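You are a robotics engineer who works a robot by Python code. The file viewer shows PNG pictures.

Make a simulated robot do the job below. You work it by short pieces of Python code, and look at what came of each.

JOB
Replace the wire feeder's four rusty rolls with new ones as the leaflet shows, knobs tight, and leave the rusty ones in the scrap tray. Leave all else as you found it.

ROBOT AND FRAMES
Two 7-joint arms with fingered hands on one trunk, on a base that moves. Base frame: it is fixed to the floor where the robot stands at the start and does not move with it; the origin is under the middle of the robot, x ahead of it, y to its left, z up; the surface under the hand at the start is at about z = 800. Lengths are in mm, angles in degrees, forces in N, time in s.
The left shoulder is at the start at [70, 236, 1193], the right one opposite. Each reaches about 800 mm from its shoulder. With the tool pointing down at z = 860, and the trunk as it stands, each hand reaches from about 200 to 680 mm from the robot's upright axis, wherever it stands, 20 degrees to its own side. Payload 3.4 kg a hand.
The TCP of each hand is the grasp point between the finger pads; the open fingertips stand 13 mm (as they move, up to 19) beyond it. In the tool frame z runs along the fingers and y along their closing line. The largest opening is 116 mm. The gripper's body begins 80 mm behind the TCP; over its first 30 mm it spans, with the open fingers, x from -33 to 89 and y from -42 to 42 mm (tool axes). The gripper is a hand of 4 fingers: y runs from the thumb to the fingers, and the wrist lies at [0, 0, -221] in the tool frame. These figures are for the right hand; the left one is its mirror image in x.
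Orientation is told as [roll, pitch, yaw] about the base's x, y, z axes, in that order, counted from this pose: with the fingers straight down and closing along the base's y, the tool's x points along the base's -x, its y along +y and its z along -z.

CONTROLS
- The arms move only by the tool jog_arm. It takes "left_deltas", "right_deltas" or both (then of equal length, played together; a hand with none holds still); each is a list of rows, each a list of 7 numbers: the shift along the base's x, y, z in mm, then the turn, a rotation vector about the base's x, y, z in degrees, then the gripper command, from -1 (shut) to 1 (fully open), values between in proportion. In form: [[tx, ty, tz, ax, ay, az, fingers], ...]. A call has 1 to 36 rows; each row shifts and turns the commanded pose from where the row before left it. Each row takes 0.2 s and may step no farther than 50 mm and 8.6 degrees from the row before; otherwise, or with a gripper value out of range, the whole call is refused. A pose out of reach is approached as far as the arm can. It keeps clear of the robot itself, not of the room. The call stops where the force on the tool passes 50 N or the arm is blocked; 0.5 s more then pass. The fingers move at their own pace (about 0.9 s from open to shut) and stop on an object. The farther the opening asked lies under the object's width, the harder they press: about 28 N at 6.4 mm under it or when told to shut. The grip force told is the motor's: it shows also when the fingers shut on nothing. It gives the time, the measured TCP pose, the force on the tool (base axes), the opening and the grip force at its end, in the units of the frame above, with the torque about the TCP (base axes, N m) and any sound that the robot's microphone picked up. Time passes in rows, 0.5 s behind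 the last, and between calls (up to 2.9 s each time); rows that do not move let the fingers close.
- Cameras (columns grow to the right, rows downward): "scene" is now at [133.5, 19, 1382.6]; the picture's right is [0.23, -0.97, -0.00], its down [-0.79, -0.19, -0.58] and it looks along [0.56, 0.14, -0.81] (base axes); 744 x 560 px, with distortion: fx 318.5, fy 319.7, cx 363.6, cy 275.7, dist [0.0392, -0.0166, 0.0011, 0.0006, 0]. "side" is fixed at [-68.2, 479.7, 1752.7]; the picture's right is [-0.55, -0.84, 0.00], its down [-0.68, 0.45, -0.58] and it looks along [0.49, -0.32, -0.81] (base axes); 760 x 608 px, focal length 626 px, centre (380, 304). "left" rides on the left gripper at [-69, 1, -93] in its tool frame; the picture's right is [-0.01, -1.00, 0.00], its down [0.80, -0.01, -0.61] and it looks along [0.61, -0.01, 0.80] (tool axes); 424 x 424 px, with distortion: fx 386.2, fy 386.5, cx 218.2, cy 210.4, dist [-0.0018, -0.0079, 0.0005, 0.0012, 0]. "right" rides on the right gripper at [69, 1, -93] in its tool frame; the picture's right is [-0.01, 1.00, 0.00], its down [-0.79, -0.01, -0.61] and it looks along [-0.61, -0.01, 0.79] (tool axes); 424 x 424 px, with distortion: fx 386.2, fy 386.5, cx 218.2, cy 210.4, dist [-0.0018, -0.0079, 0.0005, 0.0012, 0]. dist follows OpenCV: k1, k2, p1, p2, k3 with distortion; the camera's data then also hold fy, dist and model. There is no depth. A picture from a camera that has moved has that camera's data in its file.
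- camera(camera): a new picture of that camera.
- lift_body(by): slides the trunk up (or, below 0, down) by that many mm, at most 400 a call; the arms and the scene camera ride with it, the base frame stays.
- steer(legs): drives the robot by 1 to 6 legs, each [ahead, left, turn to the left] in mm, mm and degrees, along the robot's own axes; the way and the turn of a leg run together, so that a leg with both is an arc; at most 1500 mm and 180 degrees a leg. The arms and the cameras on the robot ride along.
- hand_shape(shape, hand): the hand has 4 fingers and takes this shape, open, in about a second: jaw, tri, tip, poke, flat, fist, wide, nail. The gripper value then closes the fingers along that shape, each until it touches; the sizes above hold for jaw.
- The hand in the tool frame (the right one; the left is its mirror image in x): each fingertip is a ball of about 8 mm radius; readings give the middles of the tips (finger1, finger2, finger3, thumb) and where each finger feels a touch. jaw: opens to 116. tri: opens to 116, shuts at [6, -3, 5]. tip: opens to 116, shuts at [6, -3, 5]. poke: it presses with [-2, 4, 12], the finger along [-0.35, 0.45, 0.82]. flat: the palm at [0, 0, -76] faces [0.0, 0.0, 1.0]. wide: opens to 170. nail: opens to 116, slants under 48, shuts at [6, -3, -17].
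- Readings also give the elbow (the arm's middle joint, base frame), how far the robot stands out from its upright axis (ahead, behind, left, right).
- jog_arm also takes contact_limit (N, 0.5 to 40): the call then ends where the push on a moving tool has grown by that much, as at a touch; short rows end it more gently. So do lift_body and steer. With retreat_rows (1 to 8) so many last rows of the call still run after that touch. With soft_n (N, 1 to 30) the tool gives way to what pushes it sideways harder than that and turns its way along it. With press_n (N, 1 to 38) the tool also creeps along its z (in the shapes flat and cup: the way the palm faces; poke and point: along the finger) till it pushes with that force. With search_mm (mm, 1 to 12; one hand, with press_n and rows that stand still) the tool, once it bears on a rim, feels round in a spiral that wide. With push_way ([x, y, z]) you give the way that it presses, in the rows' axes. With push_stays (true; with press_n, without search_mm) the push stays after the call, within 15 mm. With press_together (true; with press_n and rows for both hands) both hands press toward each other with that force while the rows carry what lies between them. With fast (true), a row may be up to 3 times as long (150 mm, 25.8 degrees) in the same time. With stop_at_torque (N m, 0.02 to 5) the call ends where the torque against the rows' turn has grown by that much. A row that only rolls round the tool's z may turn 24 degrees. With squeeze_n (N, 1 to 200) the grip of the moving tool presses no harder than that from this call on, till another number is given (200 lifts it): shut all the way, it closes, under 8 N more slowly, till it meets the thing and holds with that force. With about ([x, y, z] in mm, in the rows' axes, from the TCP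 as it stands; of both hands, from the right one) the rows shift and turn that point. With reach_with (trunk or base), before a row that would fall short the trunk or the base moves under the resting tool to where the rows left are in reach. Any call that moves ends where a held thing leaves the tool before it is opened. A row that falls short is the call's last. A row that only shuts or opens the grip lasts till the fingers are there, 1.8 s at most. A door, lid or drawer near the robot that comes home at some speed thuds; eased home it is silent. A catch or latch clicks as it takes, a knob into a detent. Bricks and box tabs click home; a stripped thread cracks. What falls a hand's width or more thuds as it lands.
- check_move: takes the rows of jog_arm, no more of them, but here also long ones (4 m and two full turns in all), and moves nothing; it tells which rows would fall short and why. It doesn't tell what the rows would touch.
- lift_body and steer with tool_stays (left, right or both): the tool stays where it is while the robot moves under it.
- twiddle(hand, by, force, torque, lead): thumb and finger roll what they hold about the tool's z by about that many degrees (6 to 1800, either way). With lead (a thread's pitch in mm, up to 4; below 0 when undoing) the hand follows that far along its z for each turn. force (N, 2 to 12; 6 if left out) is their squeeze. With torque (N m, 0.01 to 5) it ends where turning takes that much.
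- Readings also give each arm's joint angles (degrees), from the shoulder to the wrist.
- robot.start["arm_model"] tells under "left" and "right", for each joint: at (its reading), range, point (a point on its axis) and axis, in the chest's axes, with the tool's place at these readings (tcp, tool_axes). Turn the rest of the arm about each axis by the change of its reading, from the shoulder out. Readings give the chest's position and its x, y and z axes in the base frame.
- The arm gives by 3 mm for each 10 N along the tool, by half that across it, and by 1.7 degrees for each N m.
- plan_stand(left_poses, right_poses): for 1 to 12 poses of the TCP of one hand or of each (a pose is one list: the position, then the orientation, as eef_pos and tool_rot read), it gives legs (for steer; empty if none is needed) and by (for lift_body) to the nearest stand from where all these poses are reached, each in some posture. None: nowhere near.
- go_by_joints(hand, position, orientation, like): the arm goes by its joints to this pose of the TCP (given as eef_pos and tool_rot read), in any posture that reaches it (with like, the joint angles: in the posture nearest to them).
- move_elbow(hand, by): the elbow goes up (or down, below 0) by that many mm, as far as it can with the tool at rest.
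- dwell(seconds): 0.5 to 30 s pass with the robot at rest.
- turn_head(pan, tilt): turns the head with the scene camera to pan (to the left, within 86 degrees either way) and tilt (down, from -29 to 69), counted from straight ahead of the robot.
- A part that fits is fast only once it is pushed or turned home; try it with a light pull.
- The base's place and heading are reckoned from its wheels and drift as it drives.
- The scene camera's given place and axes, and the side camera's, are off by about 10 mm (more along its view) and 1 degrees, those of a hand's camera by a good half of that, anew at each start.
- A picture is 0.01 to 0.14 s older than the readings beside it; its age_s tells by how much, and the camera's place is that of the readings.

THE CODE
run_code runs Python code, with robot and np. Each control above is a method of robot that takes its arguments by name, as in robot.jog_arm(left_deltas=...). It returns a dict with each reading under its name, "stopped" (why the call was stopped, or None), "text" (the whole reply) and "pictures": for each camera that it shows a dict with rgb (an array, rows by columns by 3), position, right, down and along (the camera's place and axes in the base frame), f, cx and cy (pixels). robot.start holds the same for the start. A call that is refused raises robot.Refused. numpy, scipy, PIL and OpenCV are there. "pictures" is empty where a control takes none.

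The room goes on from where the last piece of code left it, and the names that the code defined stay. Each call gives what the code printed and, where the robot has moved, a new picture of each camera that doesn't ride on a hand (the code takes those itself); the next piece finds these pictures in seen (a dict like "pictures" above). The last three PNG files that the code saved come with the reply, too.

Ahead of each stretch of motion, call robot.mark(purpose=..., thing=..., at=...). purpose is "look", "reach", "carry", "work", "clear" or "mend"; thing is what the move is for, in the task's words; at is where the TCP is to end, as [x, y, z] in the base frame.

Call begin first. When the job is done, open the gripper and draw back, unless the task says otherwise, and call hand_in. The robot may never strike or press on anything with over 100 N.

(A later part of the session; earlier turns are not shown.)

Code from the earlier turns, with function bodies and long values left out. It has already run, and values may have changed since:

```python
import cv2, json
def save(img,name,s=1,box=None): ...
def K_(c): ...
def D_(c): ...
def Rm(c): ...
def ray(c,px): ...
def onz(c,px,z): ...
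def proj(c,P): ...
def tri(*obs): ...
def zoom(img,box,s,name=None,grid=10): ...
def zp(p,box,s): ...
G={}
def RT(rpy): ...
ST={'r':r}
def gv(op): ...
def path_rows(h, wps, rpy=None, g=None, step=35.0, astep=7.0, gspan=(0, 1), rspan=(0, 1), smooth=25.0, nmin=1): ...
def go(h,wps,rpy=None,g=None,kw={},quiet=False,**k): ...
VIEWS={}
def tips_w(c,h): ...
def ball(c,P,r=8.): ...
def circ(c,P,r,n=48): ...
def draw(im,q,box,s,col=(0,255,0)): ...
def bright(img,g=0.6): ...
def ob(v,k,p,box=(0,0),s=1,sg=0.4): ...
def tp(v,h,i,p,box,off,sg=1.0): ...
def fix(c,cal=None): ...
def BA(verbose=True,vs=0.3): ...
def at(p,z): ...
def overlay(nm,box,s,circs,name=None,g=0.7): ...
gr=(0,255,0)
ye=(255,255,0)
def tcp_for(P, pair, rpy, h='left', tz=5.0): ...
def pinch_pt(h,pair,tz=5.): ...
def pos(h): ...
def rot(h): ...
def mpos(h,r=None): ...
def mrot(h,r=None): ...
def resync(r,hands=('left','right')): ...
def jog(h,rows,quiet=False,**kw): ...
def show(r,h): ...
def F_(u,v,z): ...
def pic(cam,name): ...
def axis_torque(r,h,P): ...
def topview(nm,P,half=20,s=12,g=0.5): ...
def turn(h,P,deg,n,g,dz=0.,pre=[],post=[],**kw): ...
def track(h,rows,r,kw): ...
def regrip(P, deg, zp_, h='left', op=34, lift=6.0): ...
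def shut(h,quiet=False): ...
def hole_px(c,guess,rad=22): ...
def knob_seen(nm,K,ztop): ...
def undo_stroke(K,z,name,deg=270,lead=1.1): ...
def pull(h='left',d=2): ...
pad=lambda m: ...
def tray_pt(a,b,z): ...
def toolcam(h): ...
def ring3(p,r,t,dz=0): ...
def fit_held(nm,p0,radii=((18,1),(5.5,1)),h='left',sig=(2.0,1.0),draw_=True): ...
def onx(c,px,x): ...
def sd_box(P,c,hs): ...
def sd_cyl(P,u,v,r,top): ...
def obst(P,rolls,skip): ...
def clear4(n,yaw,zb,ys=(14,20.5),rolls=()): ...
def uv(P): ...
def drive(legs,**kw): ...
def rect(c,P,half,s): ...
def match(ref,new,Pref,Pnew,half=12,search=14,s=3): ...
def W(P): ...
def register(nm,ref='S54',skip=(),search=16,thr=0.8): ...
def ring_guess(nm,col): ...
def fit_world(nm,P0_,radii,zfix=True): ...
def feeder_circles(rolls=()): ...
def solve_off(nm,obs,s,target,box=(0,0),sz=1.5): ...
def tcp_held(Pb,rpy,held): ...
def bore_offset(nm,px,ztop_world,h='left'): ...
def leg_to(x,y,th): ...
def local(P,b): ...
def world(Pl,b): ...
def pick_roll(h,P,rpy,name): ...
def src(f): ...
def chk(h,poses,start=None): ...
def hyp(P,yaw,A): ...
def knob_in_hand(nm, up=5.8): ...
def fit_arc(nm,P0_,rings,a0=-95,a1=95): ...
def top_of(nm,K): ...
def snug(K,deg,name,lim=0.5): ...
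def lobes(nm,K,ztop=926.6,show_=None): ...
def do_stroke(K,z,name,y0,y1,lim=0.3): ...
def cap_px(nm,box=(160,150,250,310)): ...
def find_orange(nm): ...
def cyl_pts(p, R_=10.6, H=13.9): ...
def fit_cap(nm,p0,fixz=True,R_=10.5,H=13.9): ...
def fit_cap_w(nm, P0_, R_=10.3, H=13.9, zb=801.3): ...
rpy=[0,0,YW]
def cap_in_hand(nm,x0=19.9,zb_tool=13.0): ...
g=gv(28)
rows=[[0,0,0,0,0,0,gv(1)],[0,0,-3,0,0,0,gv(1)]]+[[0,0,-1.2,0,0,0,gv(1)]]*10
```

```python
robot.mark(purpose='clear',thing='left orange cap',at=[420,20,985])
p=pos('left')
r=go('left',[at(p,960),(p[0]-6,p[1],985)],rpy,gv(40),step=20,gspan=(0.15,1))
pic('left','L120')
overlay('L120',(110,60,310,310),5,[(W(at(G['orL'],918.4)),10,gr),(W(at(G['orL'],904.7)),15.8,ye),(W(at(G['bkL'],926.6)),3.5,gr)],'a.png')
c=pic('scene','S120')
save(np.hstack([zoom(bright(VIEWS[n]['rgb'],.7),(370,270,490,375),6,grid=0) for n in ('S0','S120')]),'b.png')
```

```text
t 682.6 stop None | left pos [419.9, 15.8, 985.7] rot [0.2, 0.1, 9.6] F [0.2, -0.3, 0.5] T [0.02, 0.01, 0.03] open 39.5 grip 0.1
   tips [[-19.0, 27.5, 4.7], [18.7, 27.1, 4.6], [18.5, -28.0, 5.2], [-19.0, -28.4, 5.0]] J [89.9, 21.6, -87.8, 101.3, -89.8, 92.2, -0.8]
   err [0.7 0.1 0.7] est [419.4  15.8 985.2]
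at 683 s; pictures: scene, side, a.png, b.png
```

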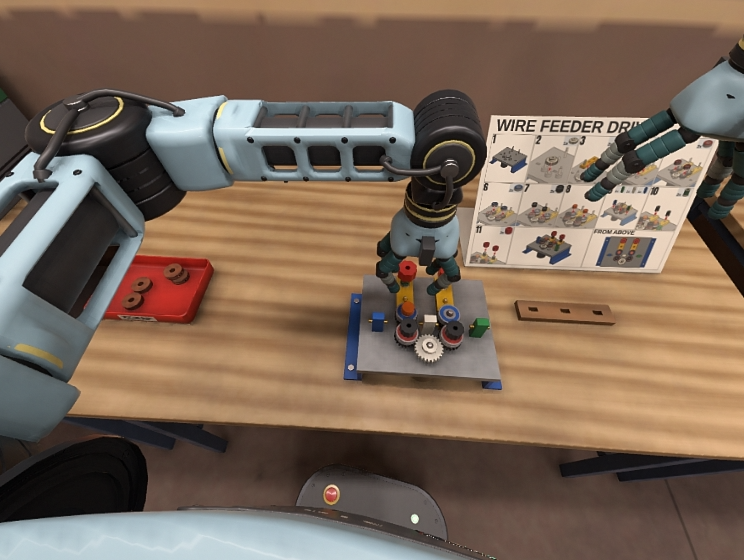

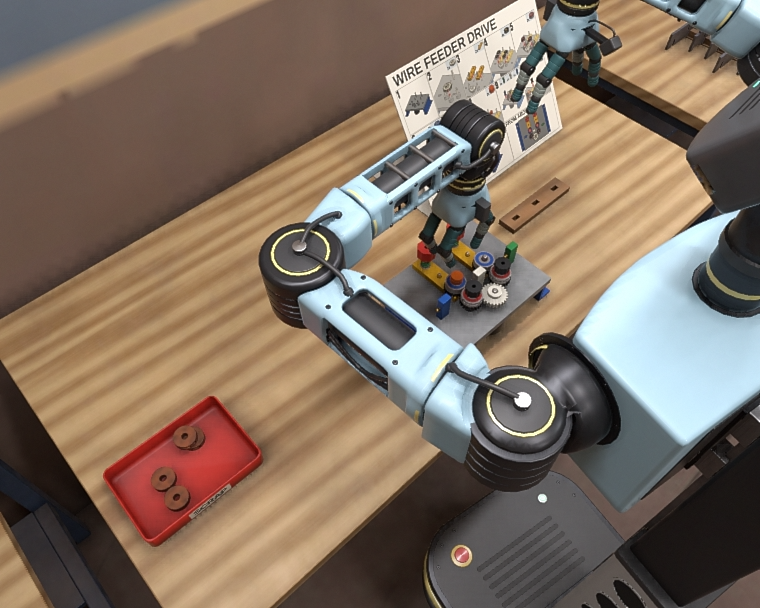

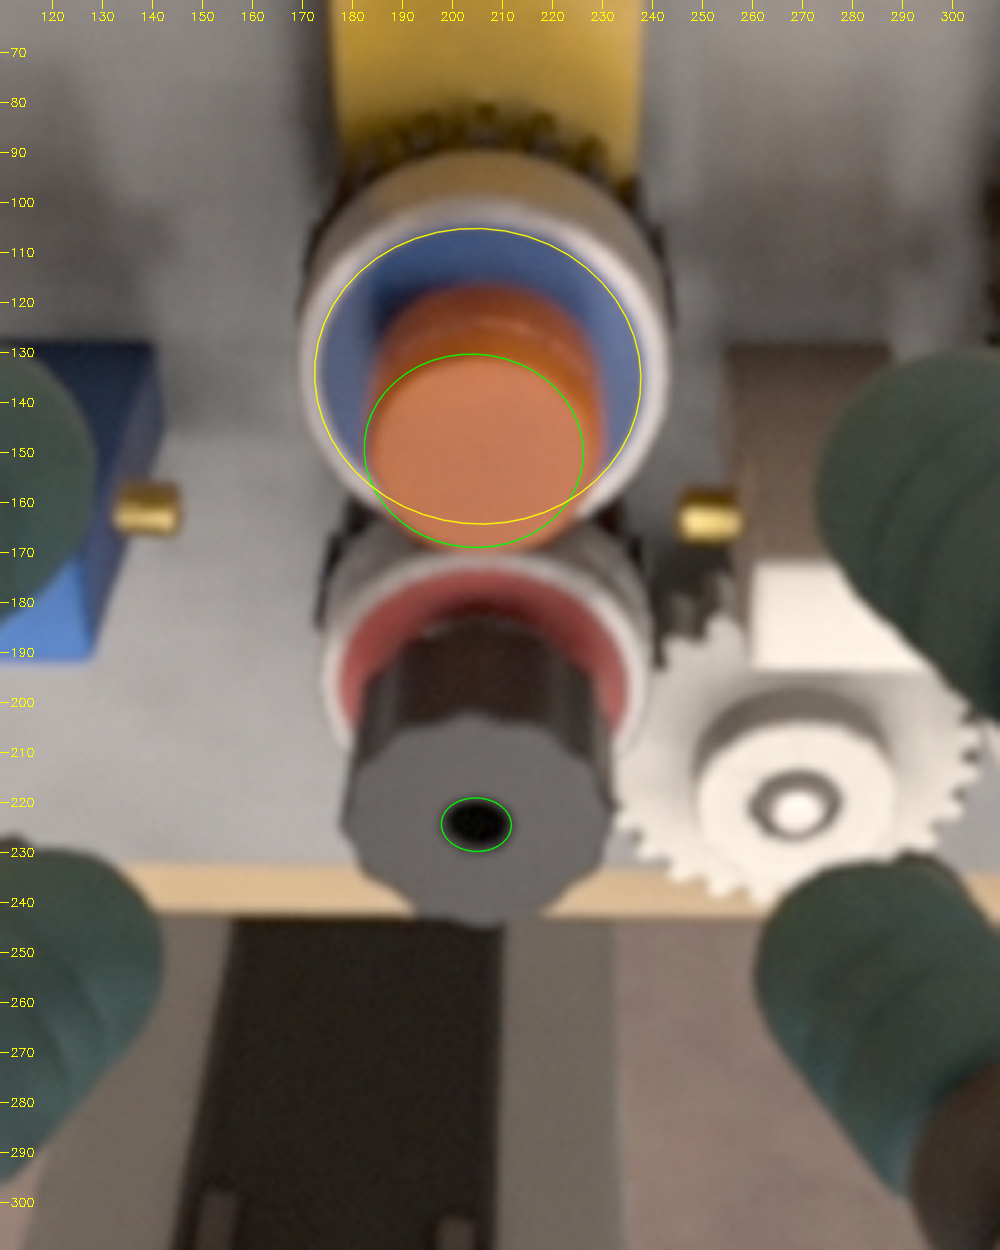

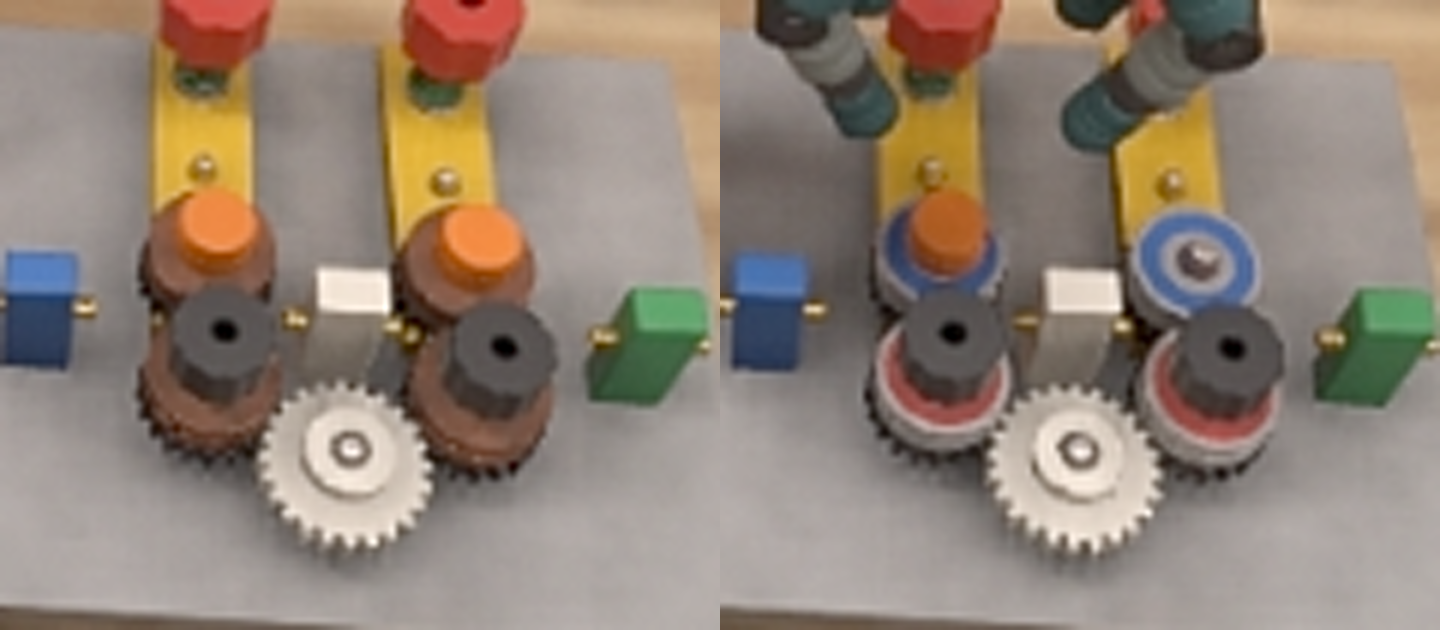

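```python
robot.mark(purpose='mend',thing='look for the dropped right orange cap',at=pos('left').tolist())
r=robot.turn_head(pan=86,tilt=62);ST['r']=r
c=pic('scene','S121');print(find_orange('S121'))
save(bright(c['rgb'],.7),'a.png',2)
```

```text
[([413.5, 6.0], 6, [88.0, 50.0, 7.0]), ([57.9, 14.0], 7, [80.0, 51.0, 27.0]), ([417.5, 13.0], 6, [90.0, 54.0, 2.0]), ([350.0, 17.0], 3, [100.0, 63.0, 3.0]), ([54.5, 22.5], 4, [79.0, 50.0, 26.0]), ([423.7, 20.7], 3, [71.0, 42.0, 14.0]), ([365.5, 23.0], 4, [105.0, 65.0, 2.0]), ([52.2, 28.4], 5, [80.0, 51.0, 26.0]), ([428.3, 28.3], 3, [91.0, 55.0, 22.0]), ([393.8, 47.5], 927, [172.0, 90.0, 43.0]), ([49.6, 35.6], 5, [83.0, 53.0, 29.0]), ([50.5, 46.0], 4, [77.0, 49.0, 28.0]), ([443.8, 54.2], 4, [94.0, 52.0, 20.0]), ([449.0, 63.5], 4, [107.0, 64.0, 34.0]), ([525.0, 203.0], 3, [75.0, 34.0, 19.0]), ([517.2, 206.9], 14, [70.0, 30.0, 19.0]), ([514.0, 210.8], 5, [81.0, 33.0, 20.0]), ([526.5, 209.0], 11, [76.0, 34.0, 21.0]), ([524.0, 211.0], 5, [74.0, 32.0, 18.0]), ([522.5, 215.8], 4, [67.0, 28.0, 16.0]), ([480.8, 230.2], 18, [101.0, 37.0, 23.0]), ([527.7, 235.4], 84, [89.0, 35.0, 21.0]), ([666.0, 453.6], 5, [74.0, 46.0, 2.0]), ([660.0, 455.6], 5, [77.0, 48.0, 6.0]), ([668.6, 465.6], 12, [96.0, 60.0, 7.0]), ([703.6, 468.2], 10, [91.0, 42.0, 18.0]), ([665.5, 479.2], 454, [131.0, 57.0, 17.0]), ([726.9, 476.8], 33, [128.0, 51.0, 28.0]), ([722.5, 475.0], 4, [121.0, 38.0, 24.0]), ([701.5, 518.6], 94, [75.0, 45.0, 7.0]), ([706.0, 532.5], 6, [98.0, 59.0, 2.0])]
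at 684 s; pictures: scene, side, a.png
```

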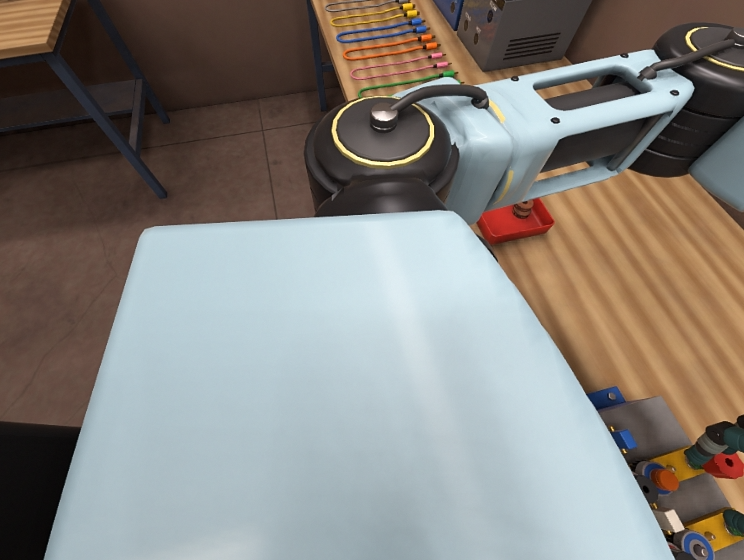

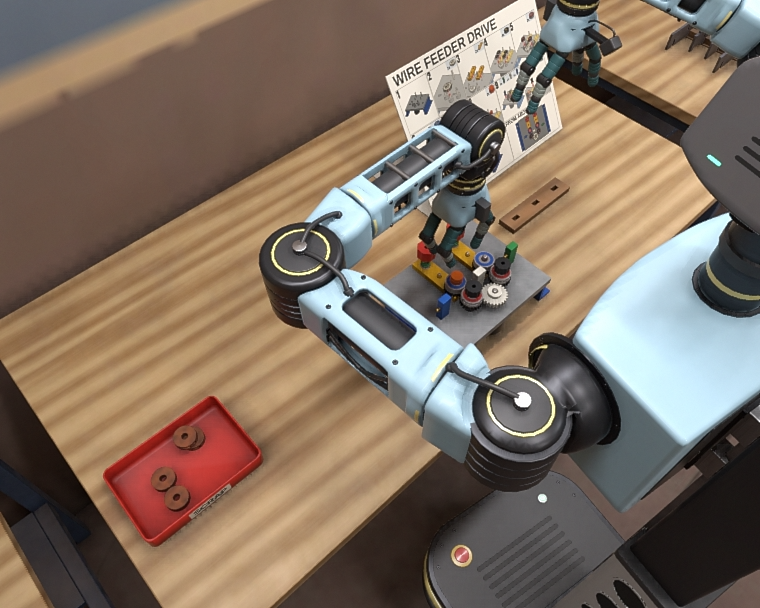

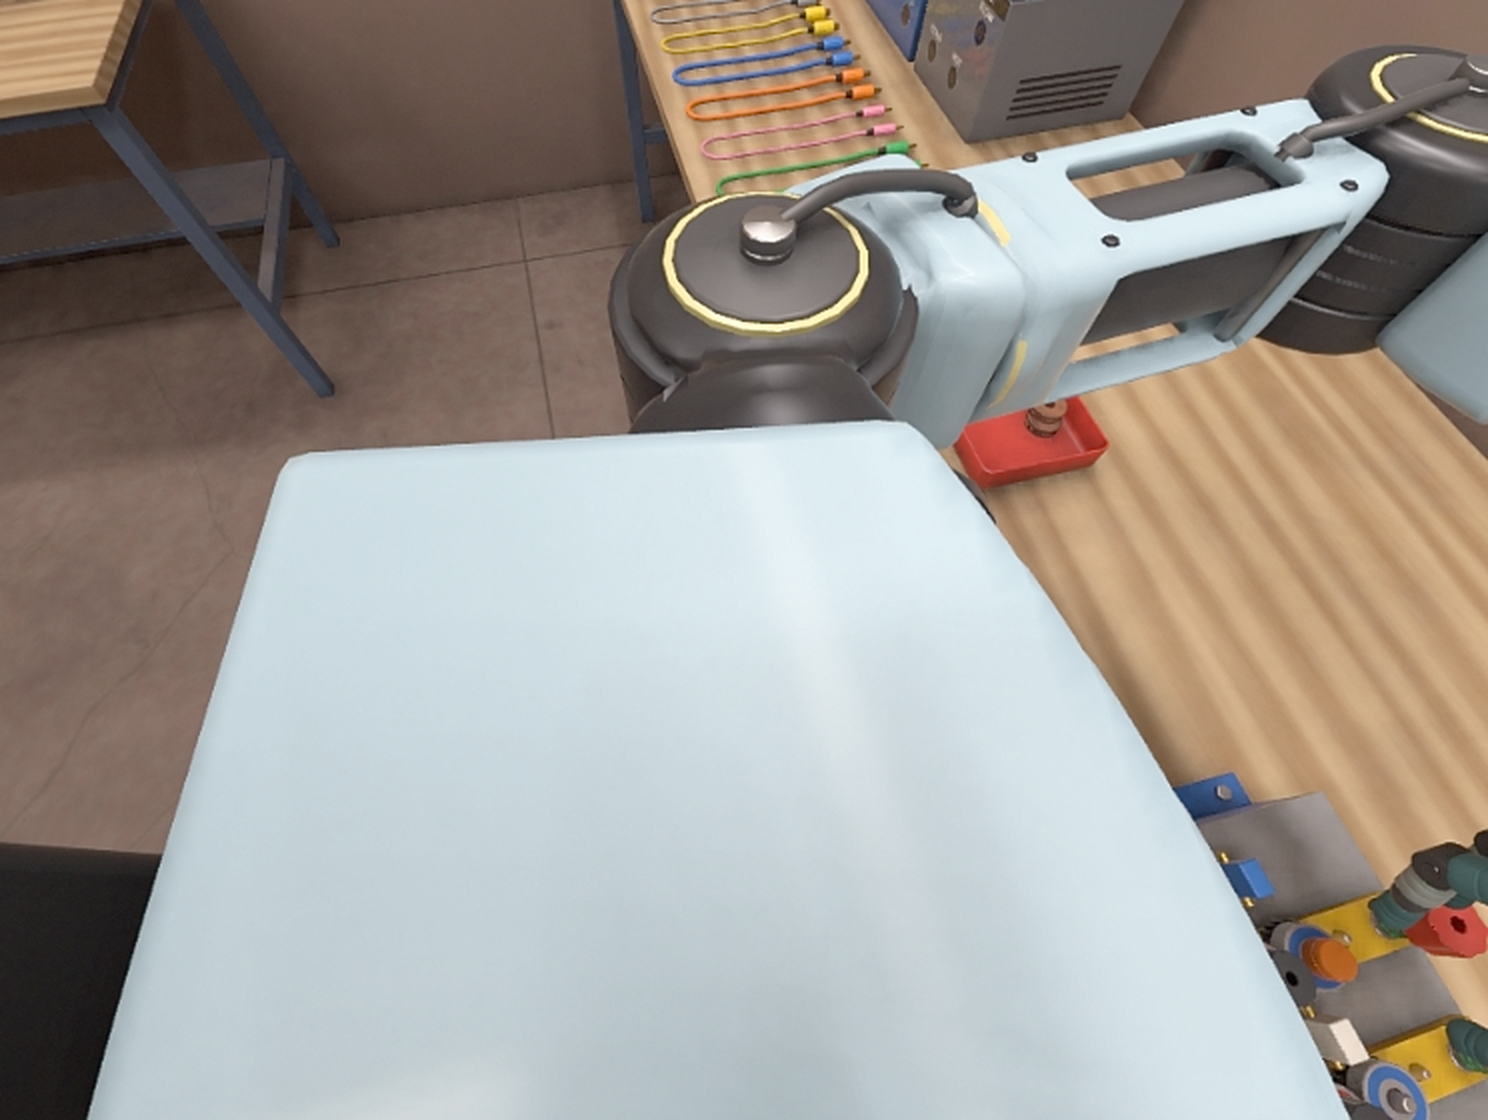

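```python
ims=[]
for nm in ['L108','L110','L114','L115','L118','L120']:
    ims.append(zoom(bright(VIEWS[nm]['rgb'],.6),(0,224,424,424),2,grid=0))
save(np.vstack([np.hstack(ims[i*2:i*2+2]) for i in range(3)]),'a.png')
c=fix(VIEWS['S121'])
for px in ((164,197),(167,122),(323,110),(0,420),(80,420),(140,228),(315,215),(170,110),(300,95)): print(px,onz(c,px,0))
c=fix(VIEWS['D109'])
for px in ((275,606),(450,455),(430,606),(425,560),(560,475),(620,540),(759,606)): print('D',px,onz(c,px,0))
c=fix(VIEWS['S109'])
for px in ((146,515),(150,430),(225,452),(296,505),(445,538),(743,559),(562,476),(743,462),(340,438)): print('S',px,onz(c,px,0))
```

```text
(164, 197) [-950.3 1358.4    0. ]
(167, 122) [-1057.4  1982.1     0. ]
(323, 110) [ -67.7 2040.3    0. ]
(0, 420) [-1338.8   273.      0. ]
(80, 420) [-1031.2   249.3     0. ]
(140, 228) [-1028.7  1155.4     0. ]
(315, 215) [-126.7 1177.7    0. ]
(170, 110) [-1061.5  2099.6     0. ]
(300, 95) [-220.9 2206.3    0. ]
D (275, 606) [330.4 542.1   0. ]
D (450, 455) [409.6 -73.5   0. ]
D (430, 606) [114.3 211.3   0. ]
D (425, 560) [212.  157.2   0. ]
D (560, 475) [ 189.1 -301.     0. ]
D (620, 540) [ -33.8 -312.8    0. ]
D (759, 606) [-343.6 -489.7    0. ]
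S (146, 515) [-59.4 741.    0. ]
S (150, 430) [176.6 886.9   0. ]
S (225, 452) [171.2 568.    0. ]
S (296, 505) [ 79.1 251.3   0. ]
S (445, 538) [ 109.3 -260.9    0. ]
S (743, 559) [  270.6 -1214.5     0. ]
S (562, 476) [ 382.6 -659.8    0. ]
S (743, 462) [  583.3 -1321.9     0. ]
S (340, 438) [312.3 157.6   0. ]
at 684 s; pictures: a.png
```

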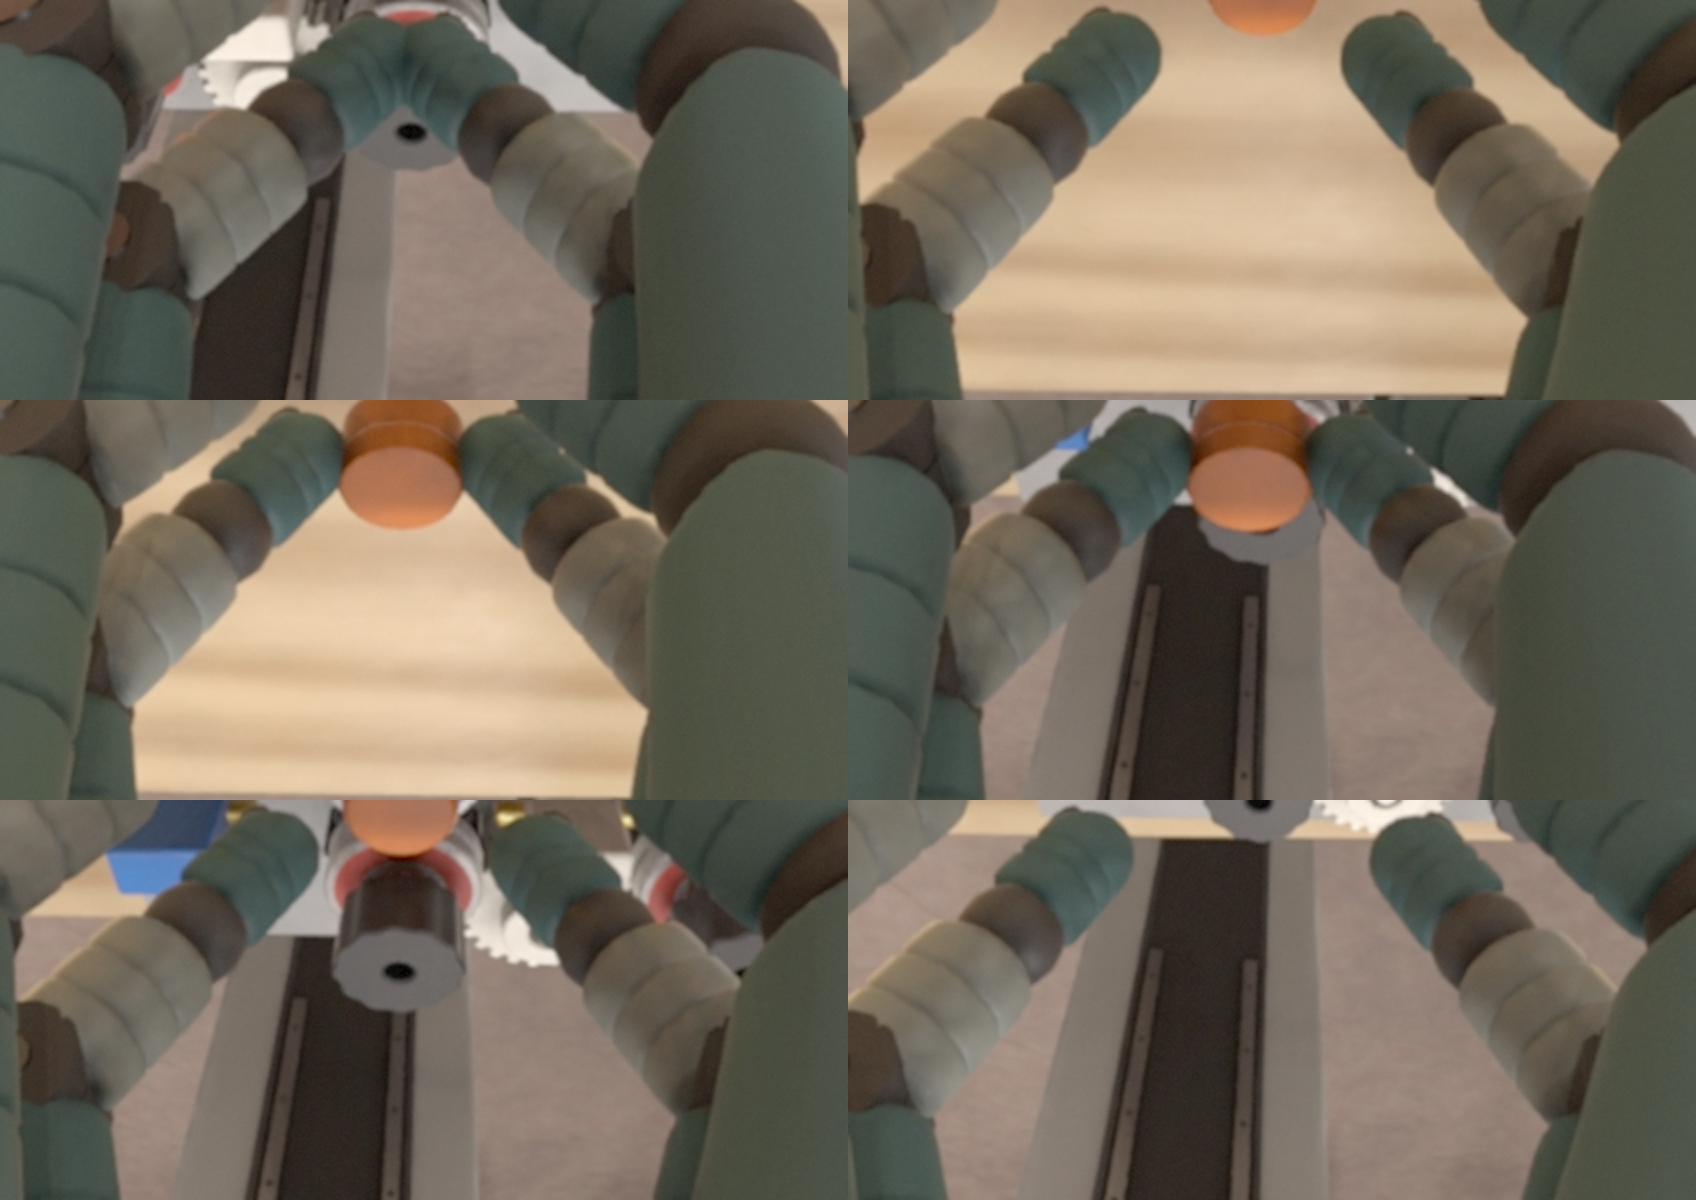

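```python
T1=(120,530,1010);rp=[0,0,0]
r=chk('left',[((380,200,1010),[0,0,5]),((280,430,1010),rp),(T1,rp)])
if 'every row is in reach' in r['text']:
    robot.mark(purpose='mend',thing='look for the dropped right orange cap',at=list(T1))
    r=go('left',[(385,190,1010),(290,440,1010),T1],rp,1.0,step=42,smooth=90,gspan=(0.1,.7))
    c=pic('left','L122');print(find_orange('L122'))
    save(bright(c['rgb'],.7),'a.png',3)
```

```text
left hand would fall short: row 3 (row 3: joint 2, 6 at its end (1 is at the shoulder); short by 6.0 mm and 0.0 degrees; another posture of the arm reaches the last pose; with reach_with the robot looks for a place from which the rows are in reach)
left fingertips at the last pose, as now bent (base frame): [[139.0, 558.0, 1004.0], [101.0, 558.0, 1004.0], [101.0, 502.0, 1004.0], [139.0, 502.0, 1004.0]]
at 684 s; pictures: scene, side
```

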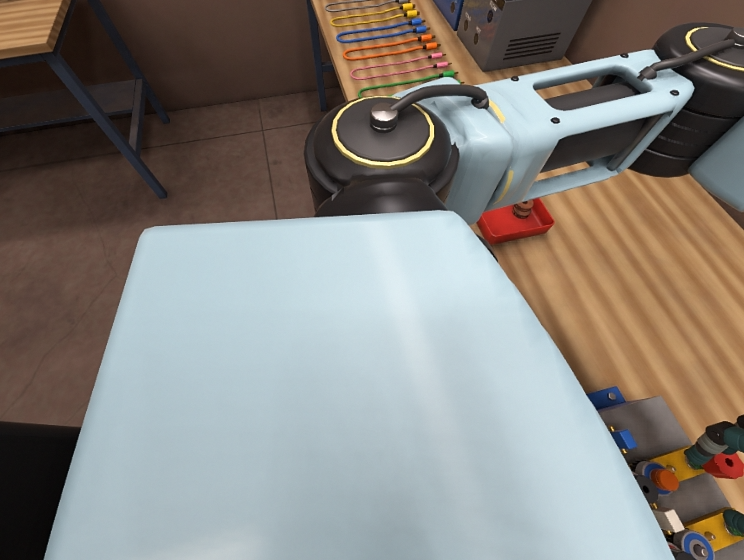

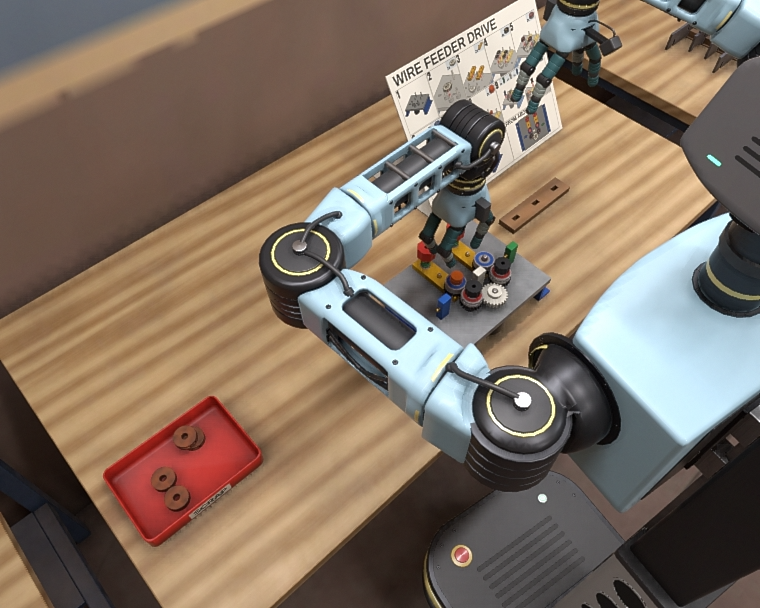

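```python
T1=(150,600,1000);rp=[0,0,10]
r=chk('left',[((385,200,1000),[0,0,10]),((300,470,1000),rp),(T1,rp)])
if 'every row is in reach' in r['text']:
    robot.mark(purpose='mend',thing='look for the dropped right orange cap',at=list(T1))
    r=go('left',[(385,190,1003),(300,480,1000),T1],rp,1.0,step=42,smooth=90,gspan=(0.1,.7))
    c=pic('left','L122');print(find_orange('L122'))
    save(bright(c['rgb'],.7),'a.png',3)
```

```text
every row is in reach
left fingertips at the last pose, as now bent (base frame): [[164.0, 631.0, 994.0], [126.0, 624.0, 994.0], [136.0, 569.0, 994.0], [173.0, 576.0, 994.0]]
t 689.5 stop None | left pos [148.8, 599.3, 999.2] rot [0.1, -0.3, 10.0] F [0.6, -0.1, -0.1] T [0.02, 0.02, 0.03] open 116.0 grip 0.1
   tips [[-18.6, 66.1, 5.0], [19.5, 65.8, 4.5], [19.4, -66.7, 5.0], [-18.5, -66.0, 5.0]] J [90.5, 137.3, -85.3, 111.7, -88.5, 94.5, -105.6]
   err [-1.2 -0.7 -0.8] est [149.7 599.8 999.8]
[]
at 689 s; pictures: scene, side, a.png
```

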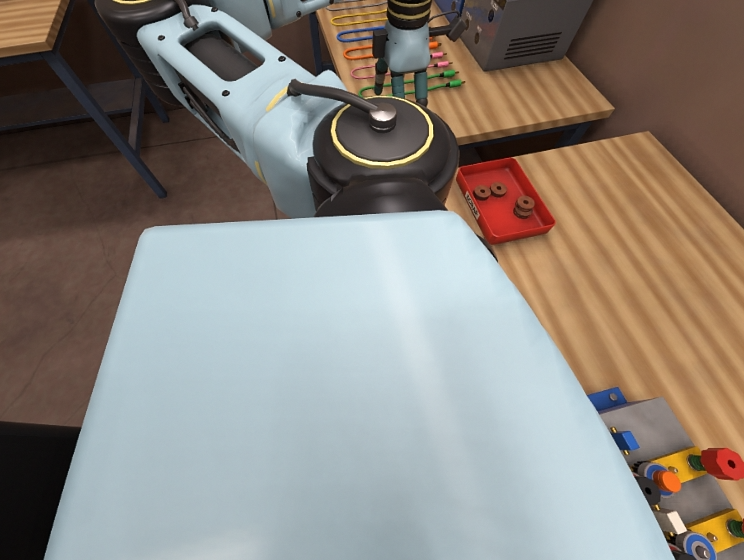

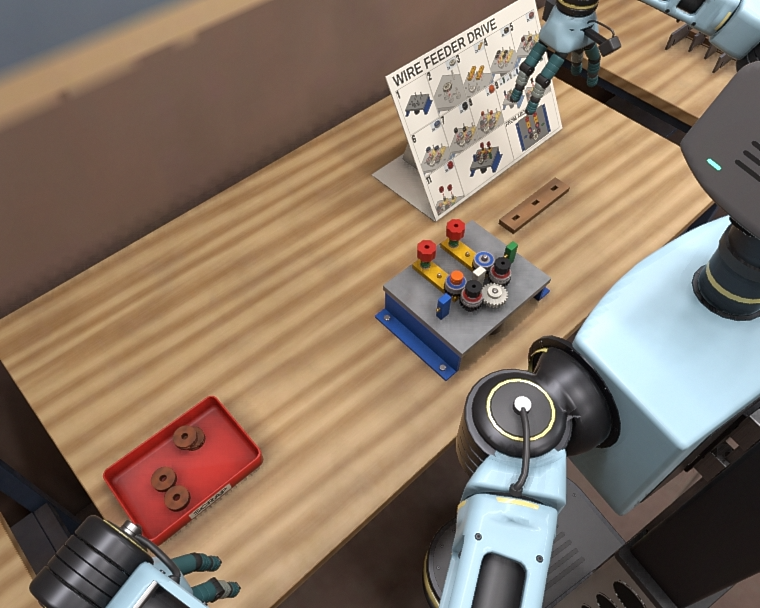

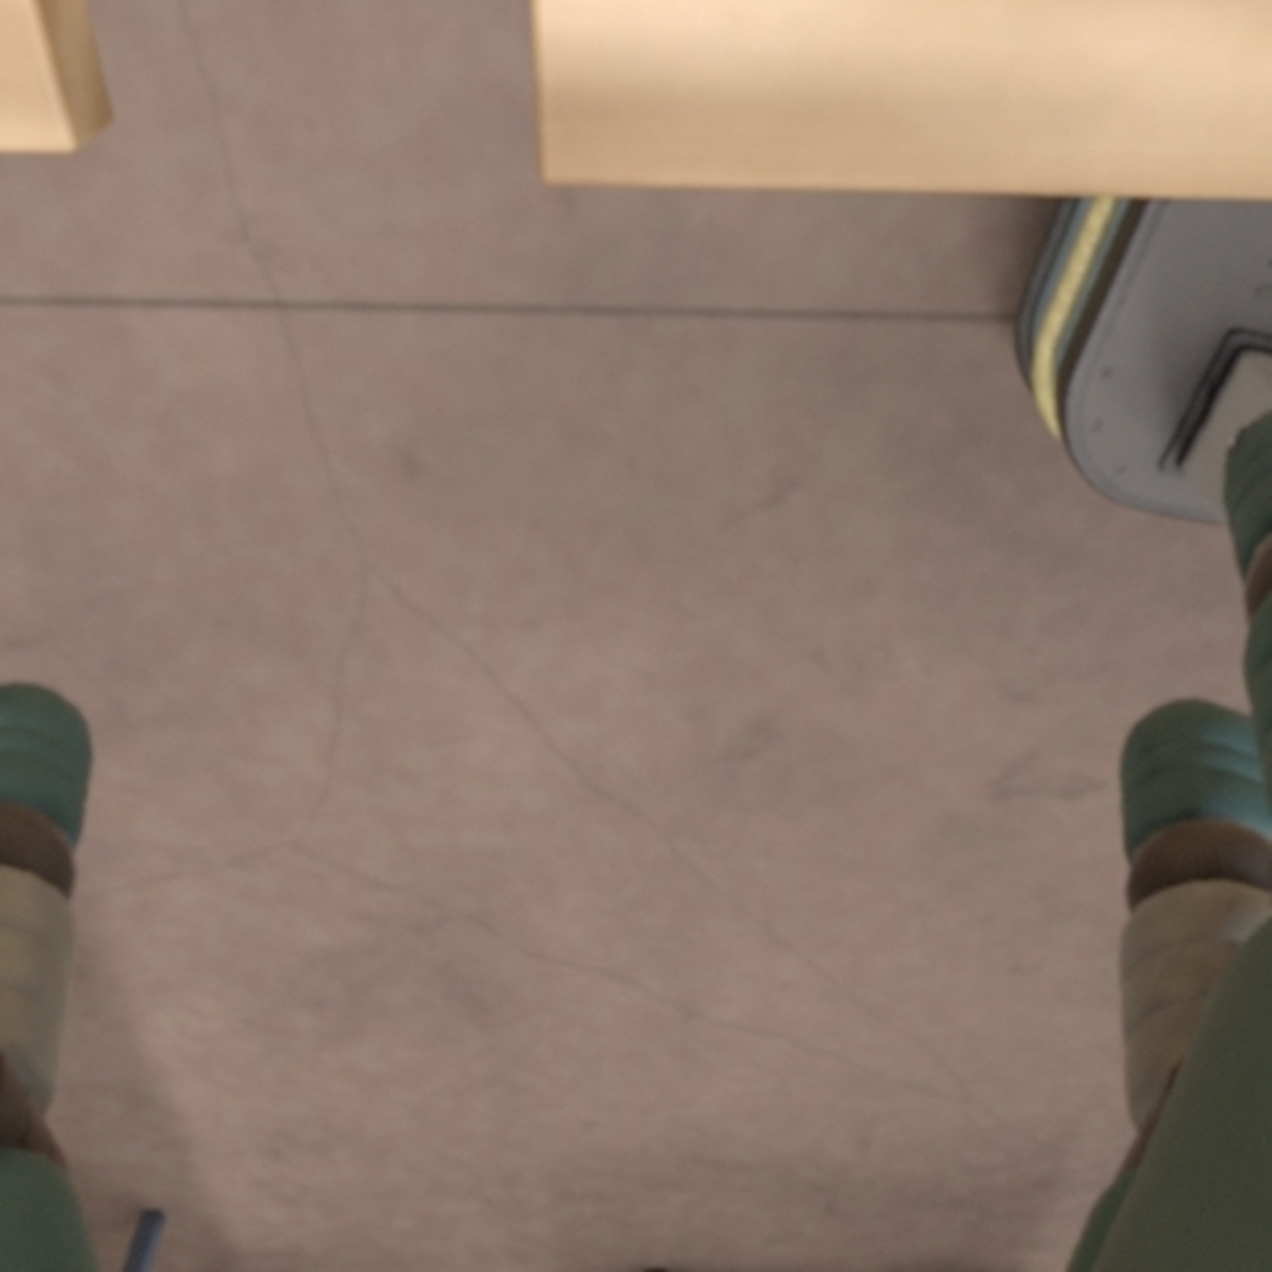

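```python
r=robot.turn_head(pan=-75,tilt=55);ST['r']=r
c=pic('scene','S123');pic('side','D123');print(find_orange('S123'))
save(bright(c['rgb'],.7),'a.png',2)
def floor_map(nms,z=0,x0=-2200,x1=1200,y0=-1900,y1=2100,res=4):
    xs=np.arange(x1,x0,-res);ys=np.arange(y1,y0,-res);X,Y=np.meshgrid(xs,ys,indexing='ij')
    P=np.stack([X,Y,0*X+z],-1).reshape(-1,3).astype(float);out=np.zeros((len(xs),len(ys),3),np.uint8);have=np.zeros(X.shape,bool)
    for nm in nms:
        c=fix(VIEWS[nm]);d=(P-c['position'])@Rm(c).T;ok=(d[:,2]>50)&(np.abs(d[:,0]/d[:,2])<1.25)&(np.abs(d[:,1]/d[:,2])<1.)
        q=np.full((len(P),2),-10,np.float32);q[ok]=proj(c,P[ok]);q=q.reshape(*X.shape,2)
        im=cv2.remap(c['rgb'],q[...,0],q[...,1],cv2.INTER_LINEAR);f=im.astype(float)+1
        fl=(f[...,0]/f[...,1]>1.1)&(f[...,0]/f[...,1]<1.42)&(f[...,1]/f[...,2]>1.03)&(f[...,1]/f[...,2]<1.27)&(f[...,0]>25)&(f[...,0]<160)
        fl=cv2.morphologyEx(cv2.morphologyEx(fl.astype(np.uint8),cv2.MORPH_CLOSE,np.ones((7,7))),cv2.MORPH_OPEN,np.ones((9,9)))>0
        m=fl&~have;out[m]=bright(im,.7)[m];have|=fl
    for x in range(-2000,1201,500):
        i=int((x1-x)/res);cv2.line(out,(0,i),(15,i),(255,255,0),1);cv2.putText(out,str(x),(18,i+4),0,.4,(255,255,0),1)
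    for y in range(-1500,2001,500):
        j=int((y1-y)/res);cv2.line(out,(j,0),(j,15),(255,255,0),1);cv2.putText(out,str(y),(j-12,28),0,.4,(255,255,0),1)
    b=ST['r']['robot x, y, heading'];cv2.circle(out,(int((y1-b[1])/res),int((x1-b[0])/res)),int(250/res),(0,255,0),1)
    return out
save(floor_map(['L122','S123','S121','S120','S109','D123','D109','L120','L108','L115']),'b.png')
```

```text
[([99.5, 146.5], 6, [73.0, 46.0, 25.0]), ([112.1, 147.1], 8, [75.0, 47.0, 23.0]), ([129.0, 148.3], 9, [74.0, 46.0, 23.0]), ([146.5, 149.5], 13, [71.0, 44.0, 21.0]), ([161.8, 150.8], 8, [73.0, 46.0, 23.0]), ([182.3, 152.1], 7, [75.0, 47.0, 22.0]), ([197.8, 153.5], 12, [76.0, 47.0, 23.0]), ([212.7, 154.8], 23, [75.0, 48.0, 24.0]), ([231.2, 156.0], 17, [77.0, 49.0, 25.0]), ([250.5, 157.0], 4, [73.0, 46.0, 23.0]), ([263.7, 158.7], 18, [75.0, 47.0, 25.0]), ([282.5, 160.6], 19, [77.0, 48.0, 25.0]), ([314.0, 161.0], 3, [70.0, 43.0, 21.0]), ([167.5, 177.0], 4, [66.0, 42.0, 21.0]), ([2.6, 220.8], 13, [157.0, 92.0, 46.0]), ([36.8, 226.0], 61, [145.0, 67.0, 40.0]), ([128.0, 222.5], 4, [129.0, 68.0, 34.0]), ([131.3, 224.7], 3, [116.0, 73.0, 12.0]), ([122.2, 231.2], 5, [130.0, 72.0, 39.0]), ([58.7, 248.6], 15, [122.0, 63.0, 36.0]), ([44.6, 255.6], 14, [119.0, 60.0, 38.0]), ([179.5, 312.3], 309, [70.0, 43.0, 21.0]), ([84.3, 287.7], 3, [105.0, 65.0, 36.0]), ([158.2, 335.2], 4, [92.0, 58.0, 33.0]), ([282.3, 405.2], 22, [103.0, 52.0, 28.0]), ([43.0, 420.0], 3, [148.0, 52.0, 31.0]), ([51.0, 421.0], 3, [147.0, 53.0, 34.0]), ([59.4, 438.8], 60, [103.0, 47.0, 20.0]), ([24.2, 438.0], 5, [157.0, 55.0, 34.0]), ([27.9, 447.1], 14, [155.0, 65.0, 41.0]), ([90.0, 445.2], 4, [116.0, 73.0, 2.0]), ([39.5, 449.0], 6, [105.0, 41.0, 23.0]), ([9.0, 487.1], 9, [142.0, 56.0, 35.0]), ([17.5, 488.0], 6, [106.0, 39.0,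 20.0]), ([24.4, 504.1], 56, [99.0, 45.0, 17.0]), ([68.8, 510.1], 495, [178.0, 81.0, 26.0]), ([5.0, 520.0], 11, [105.0, 41.0, 23.0])]
at 692 s; pictures: scene, side, a.png, b.png
```

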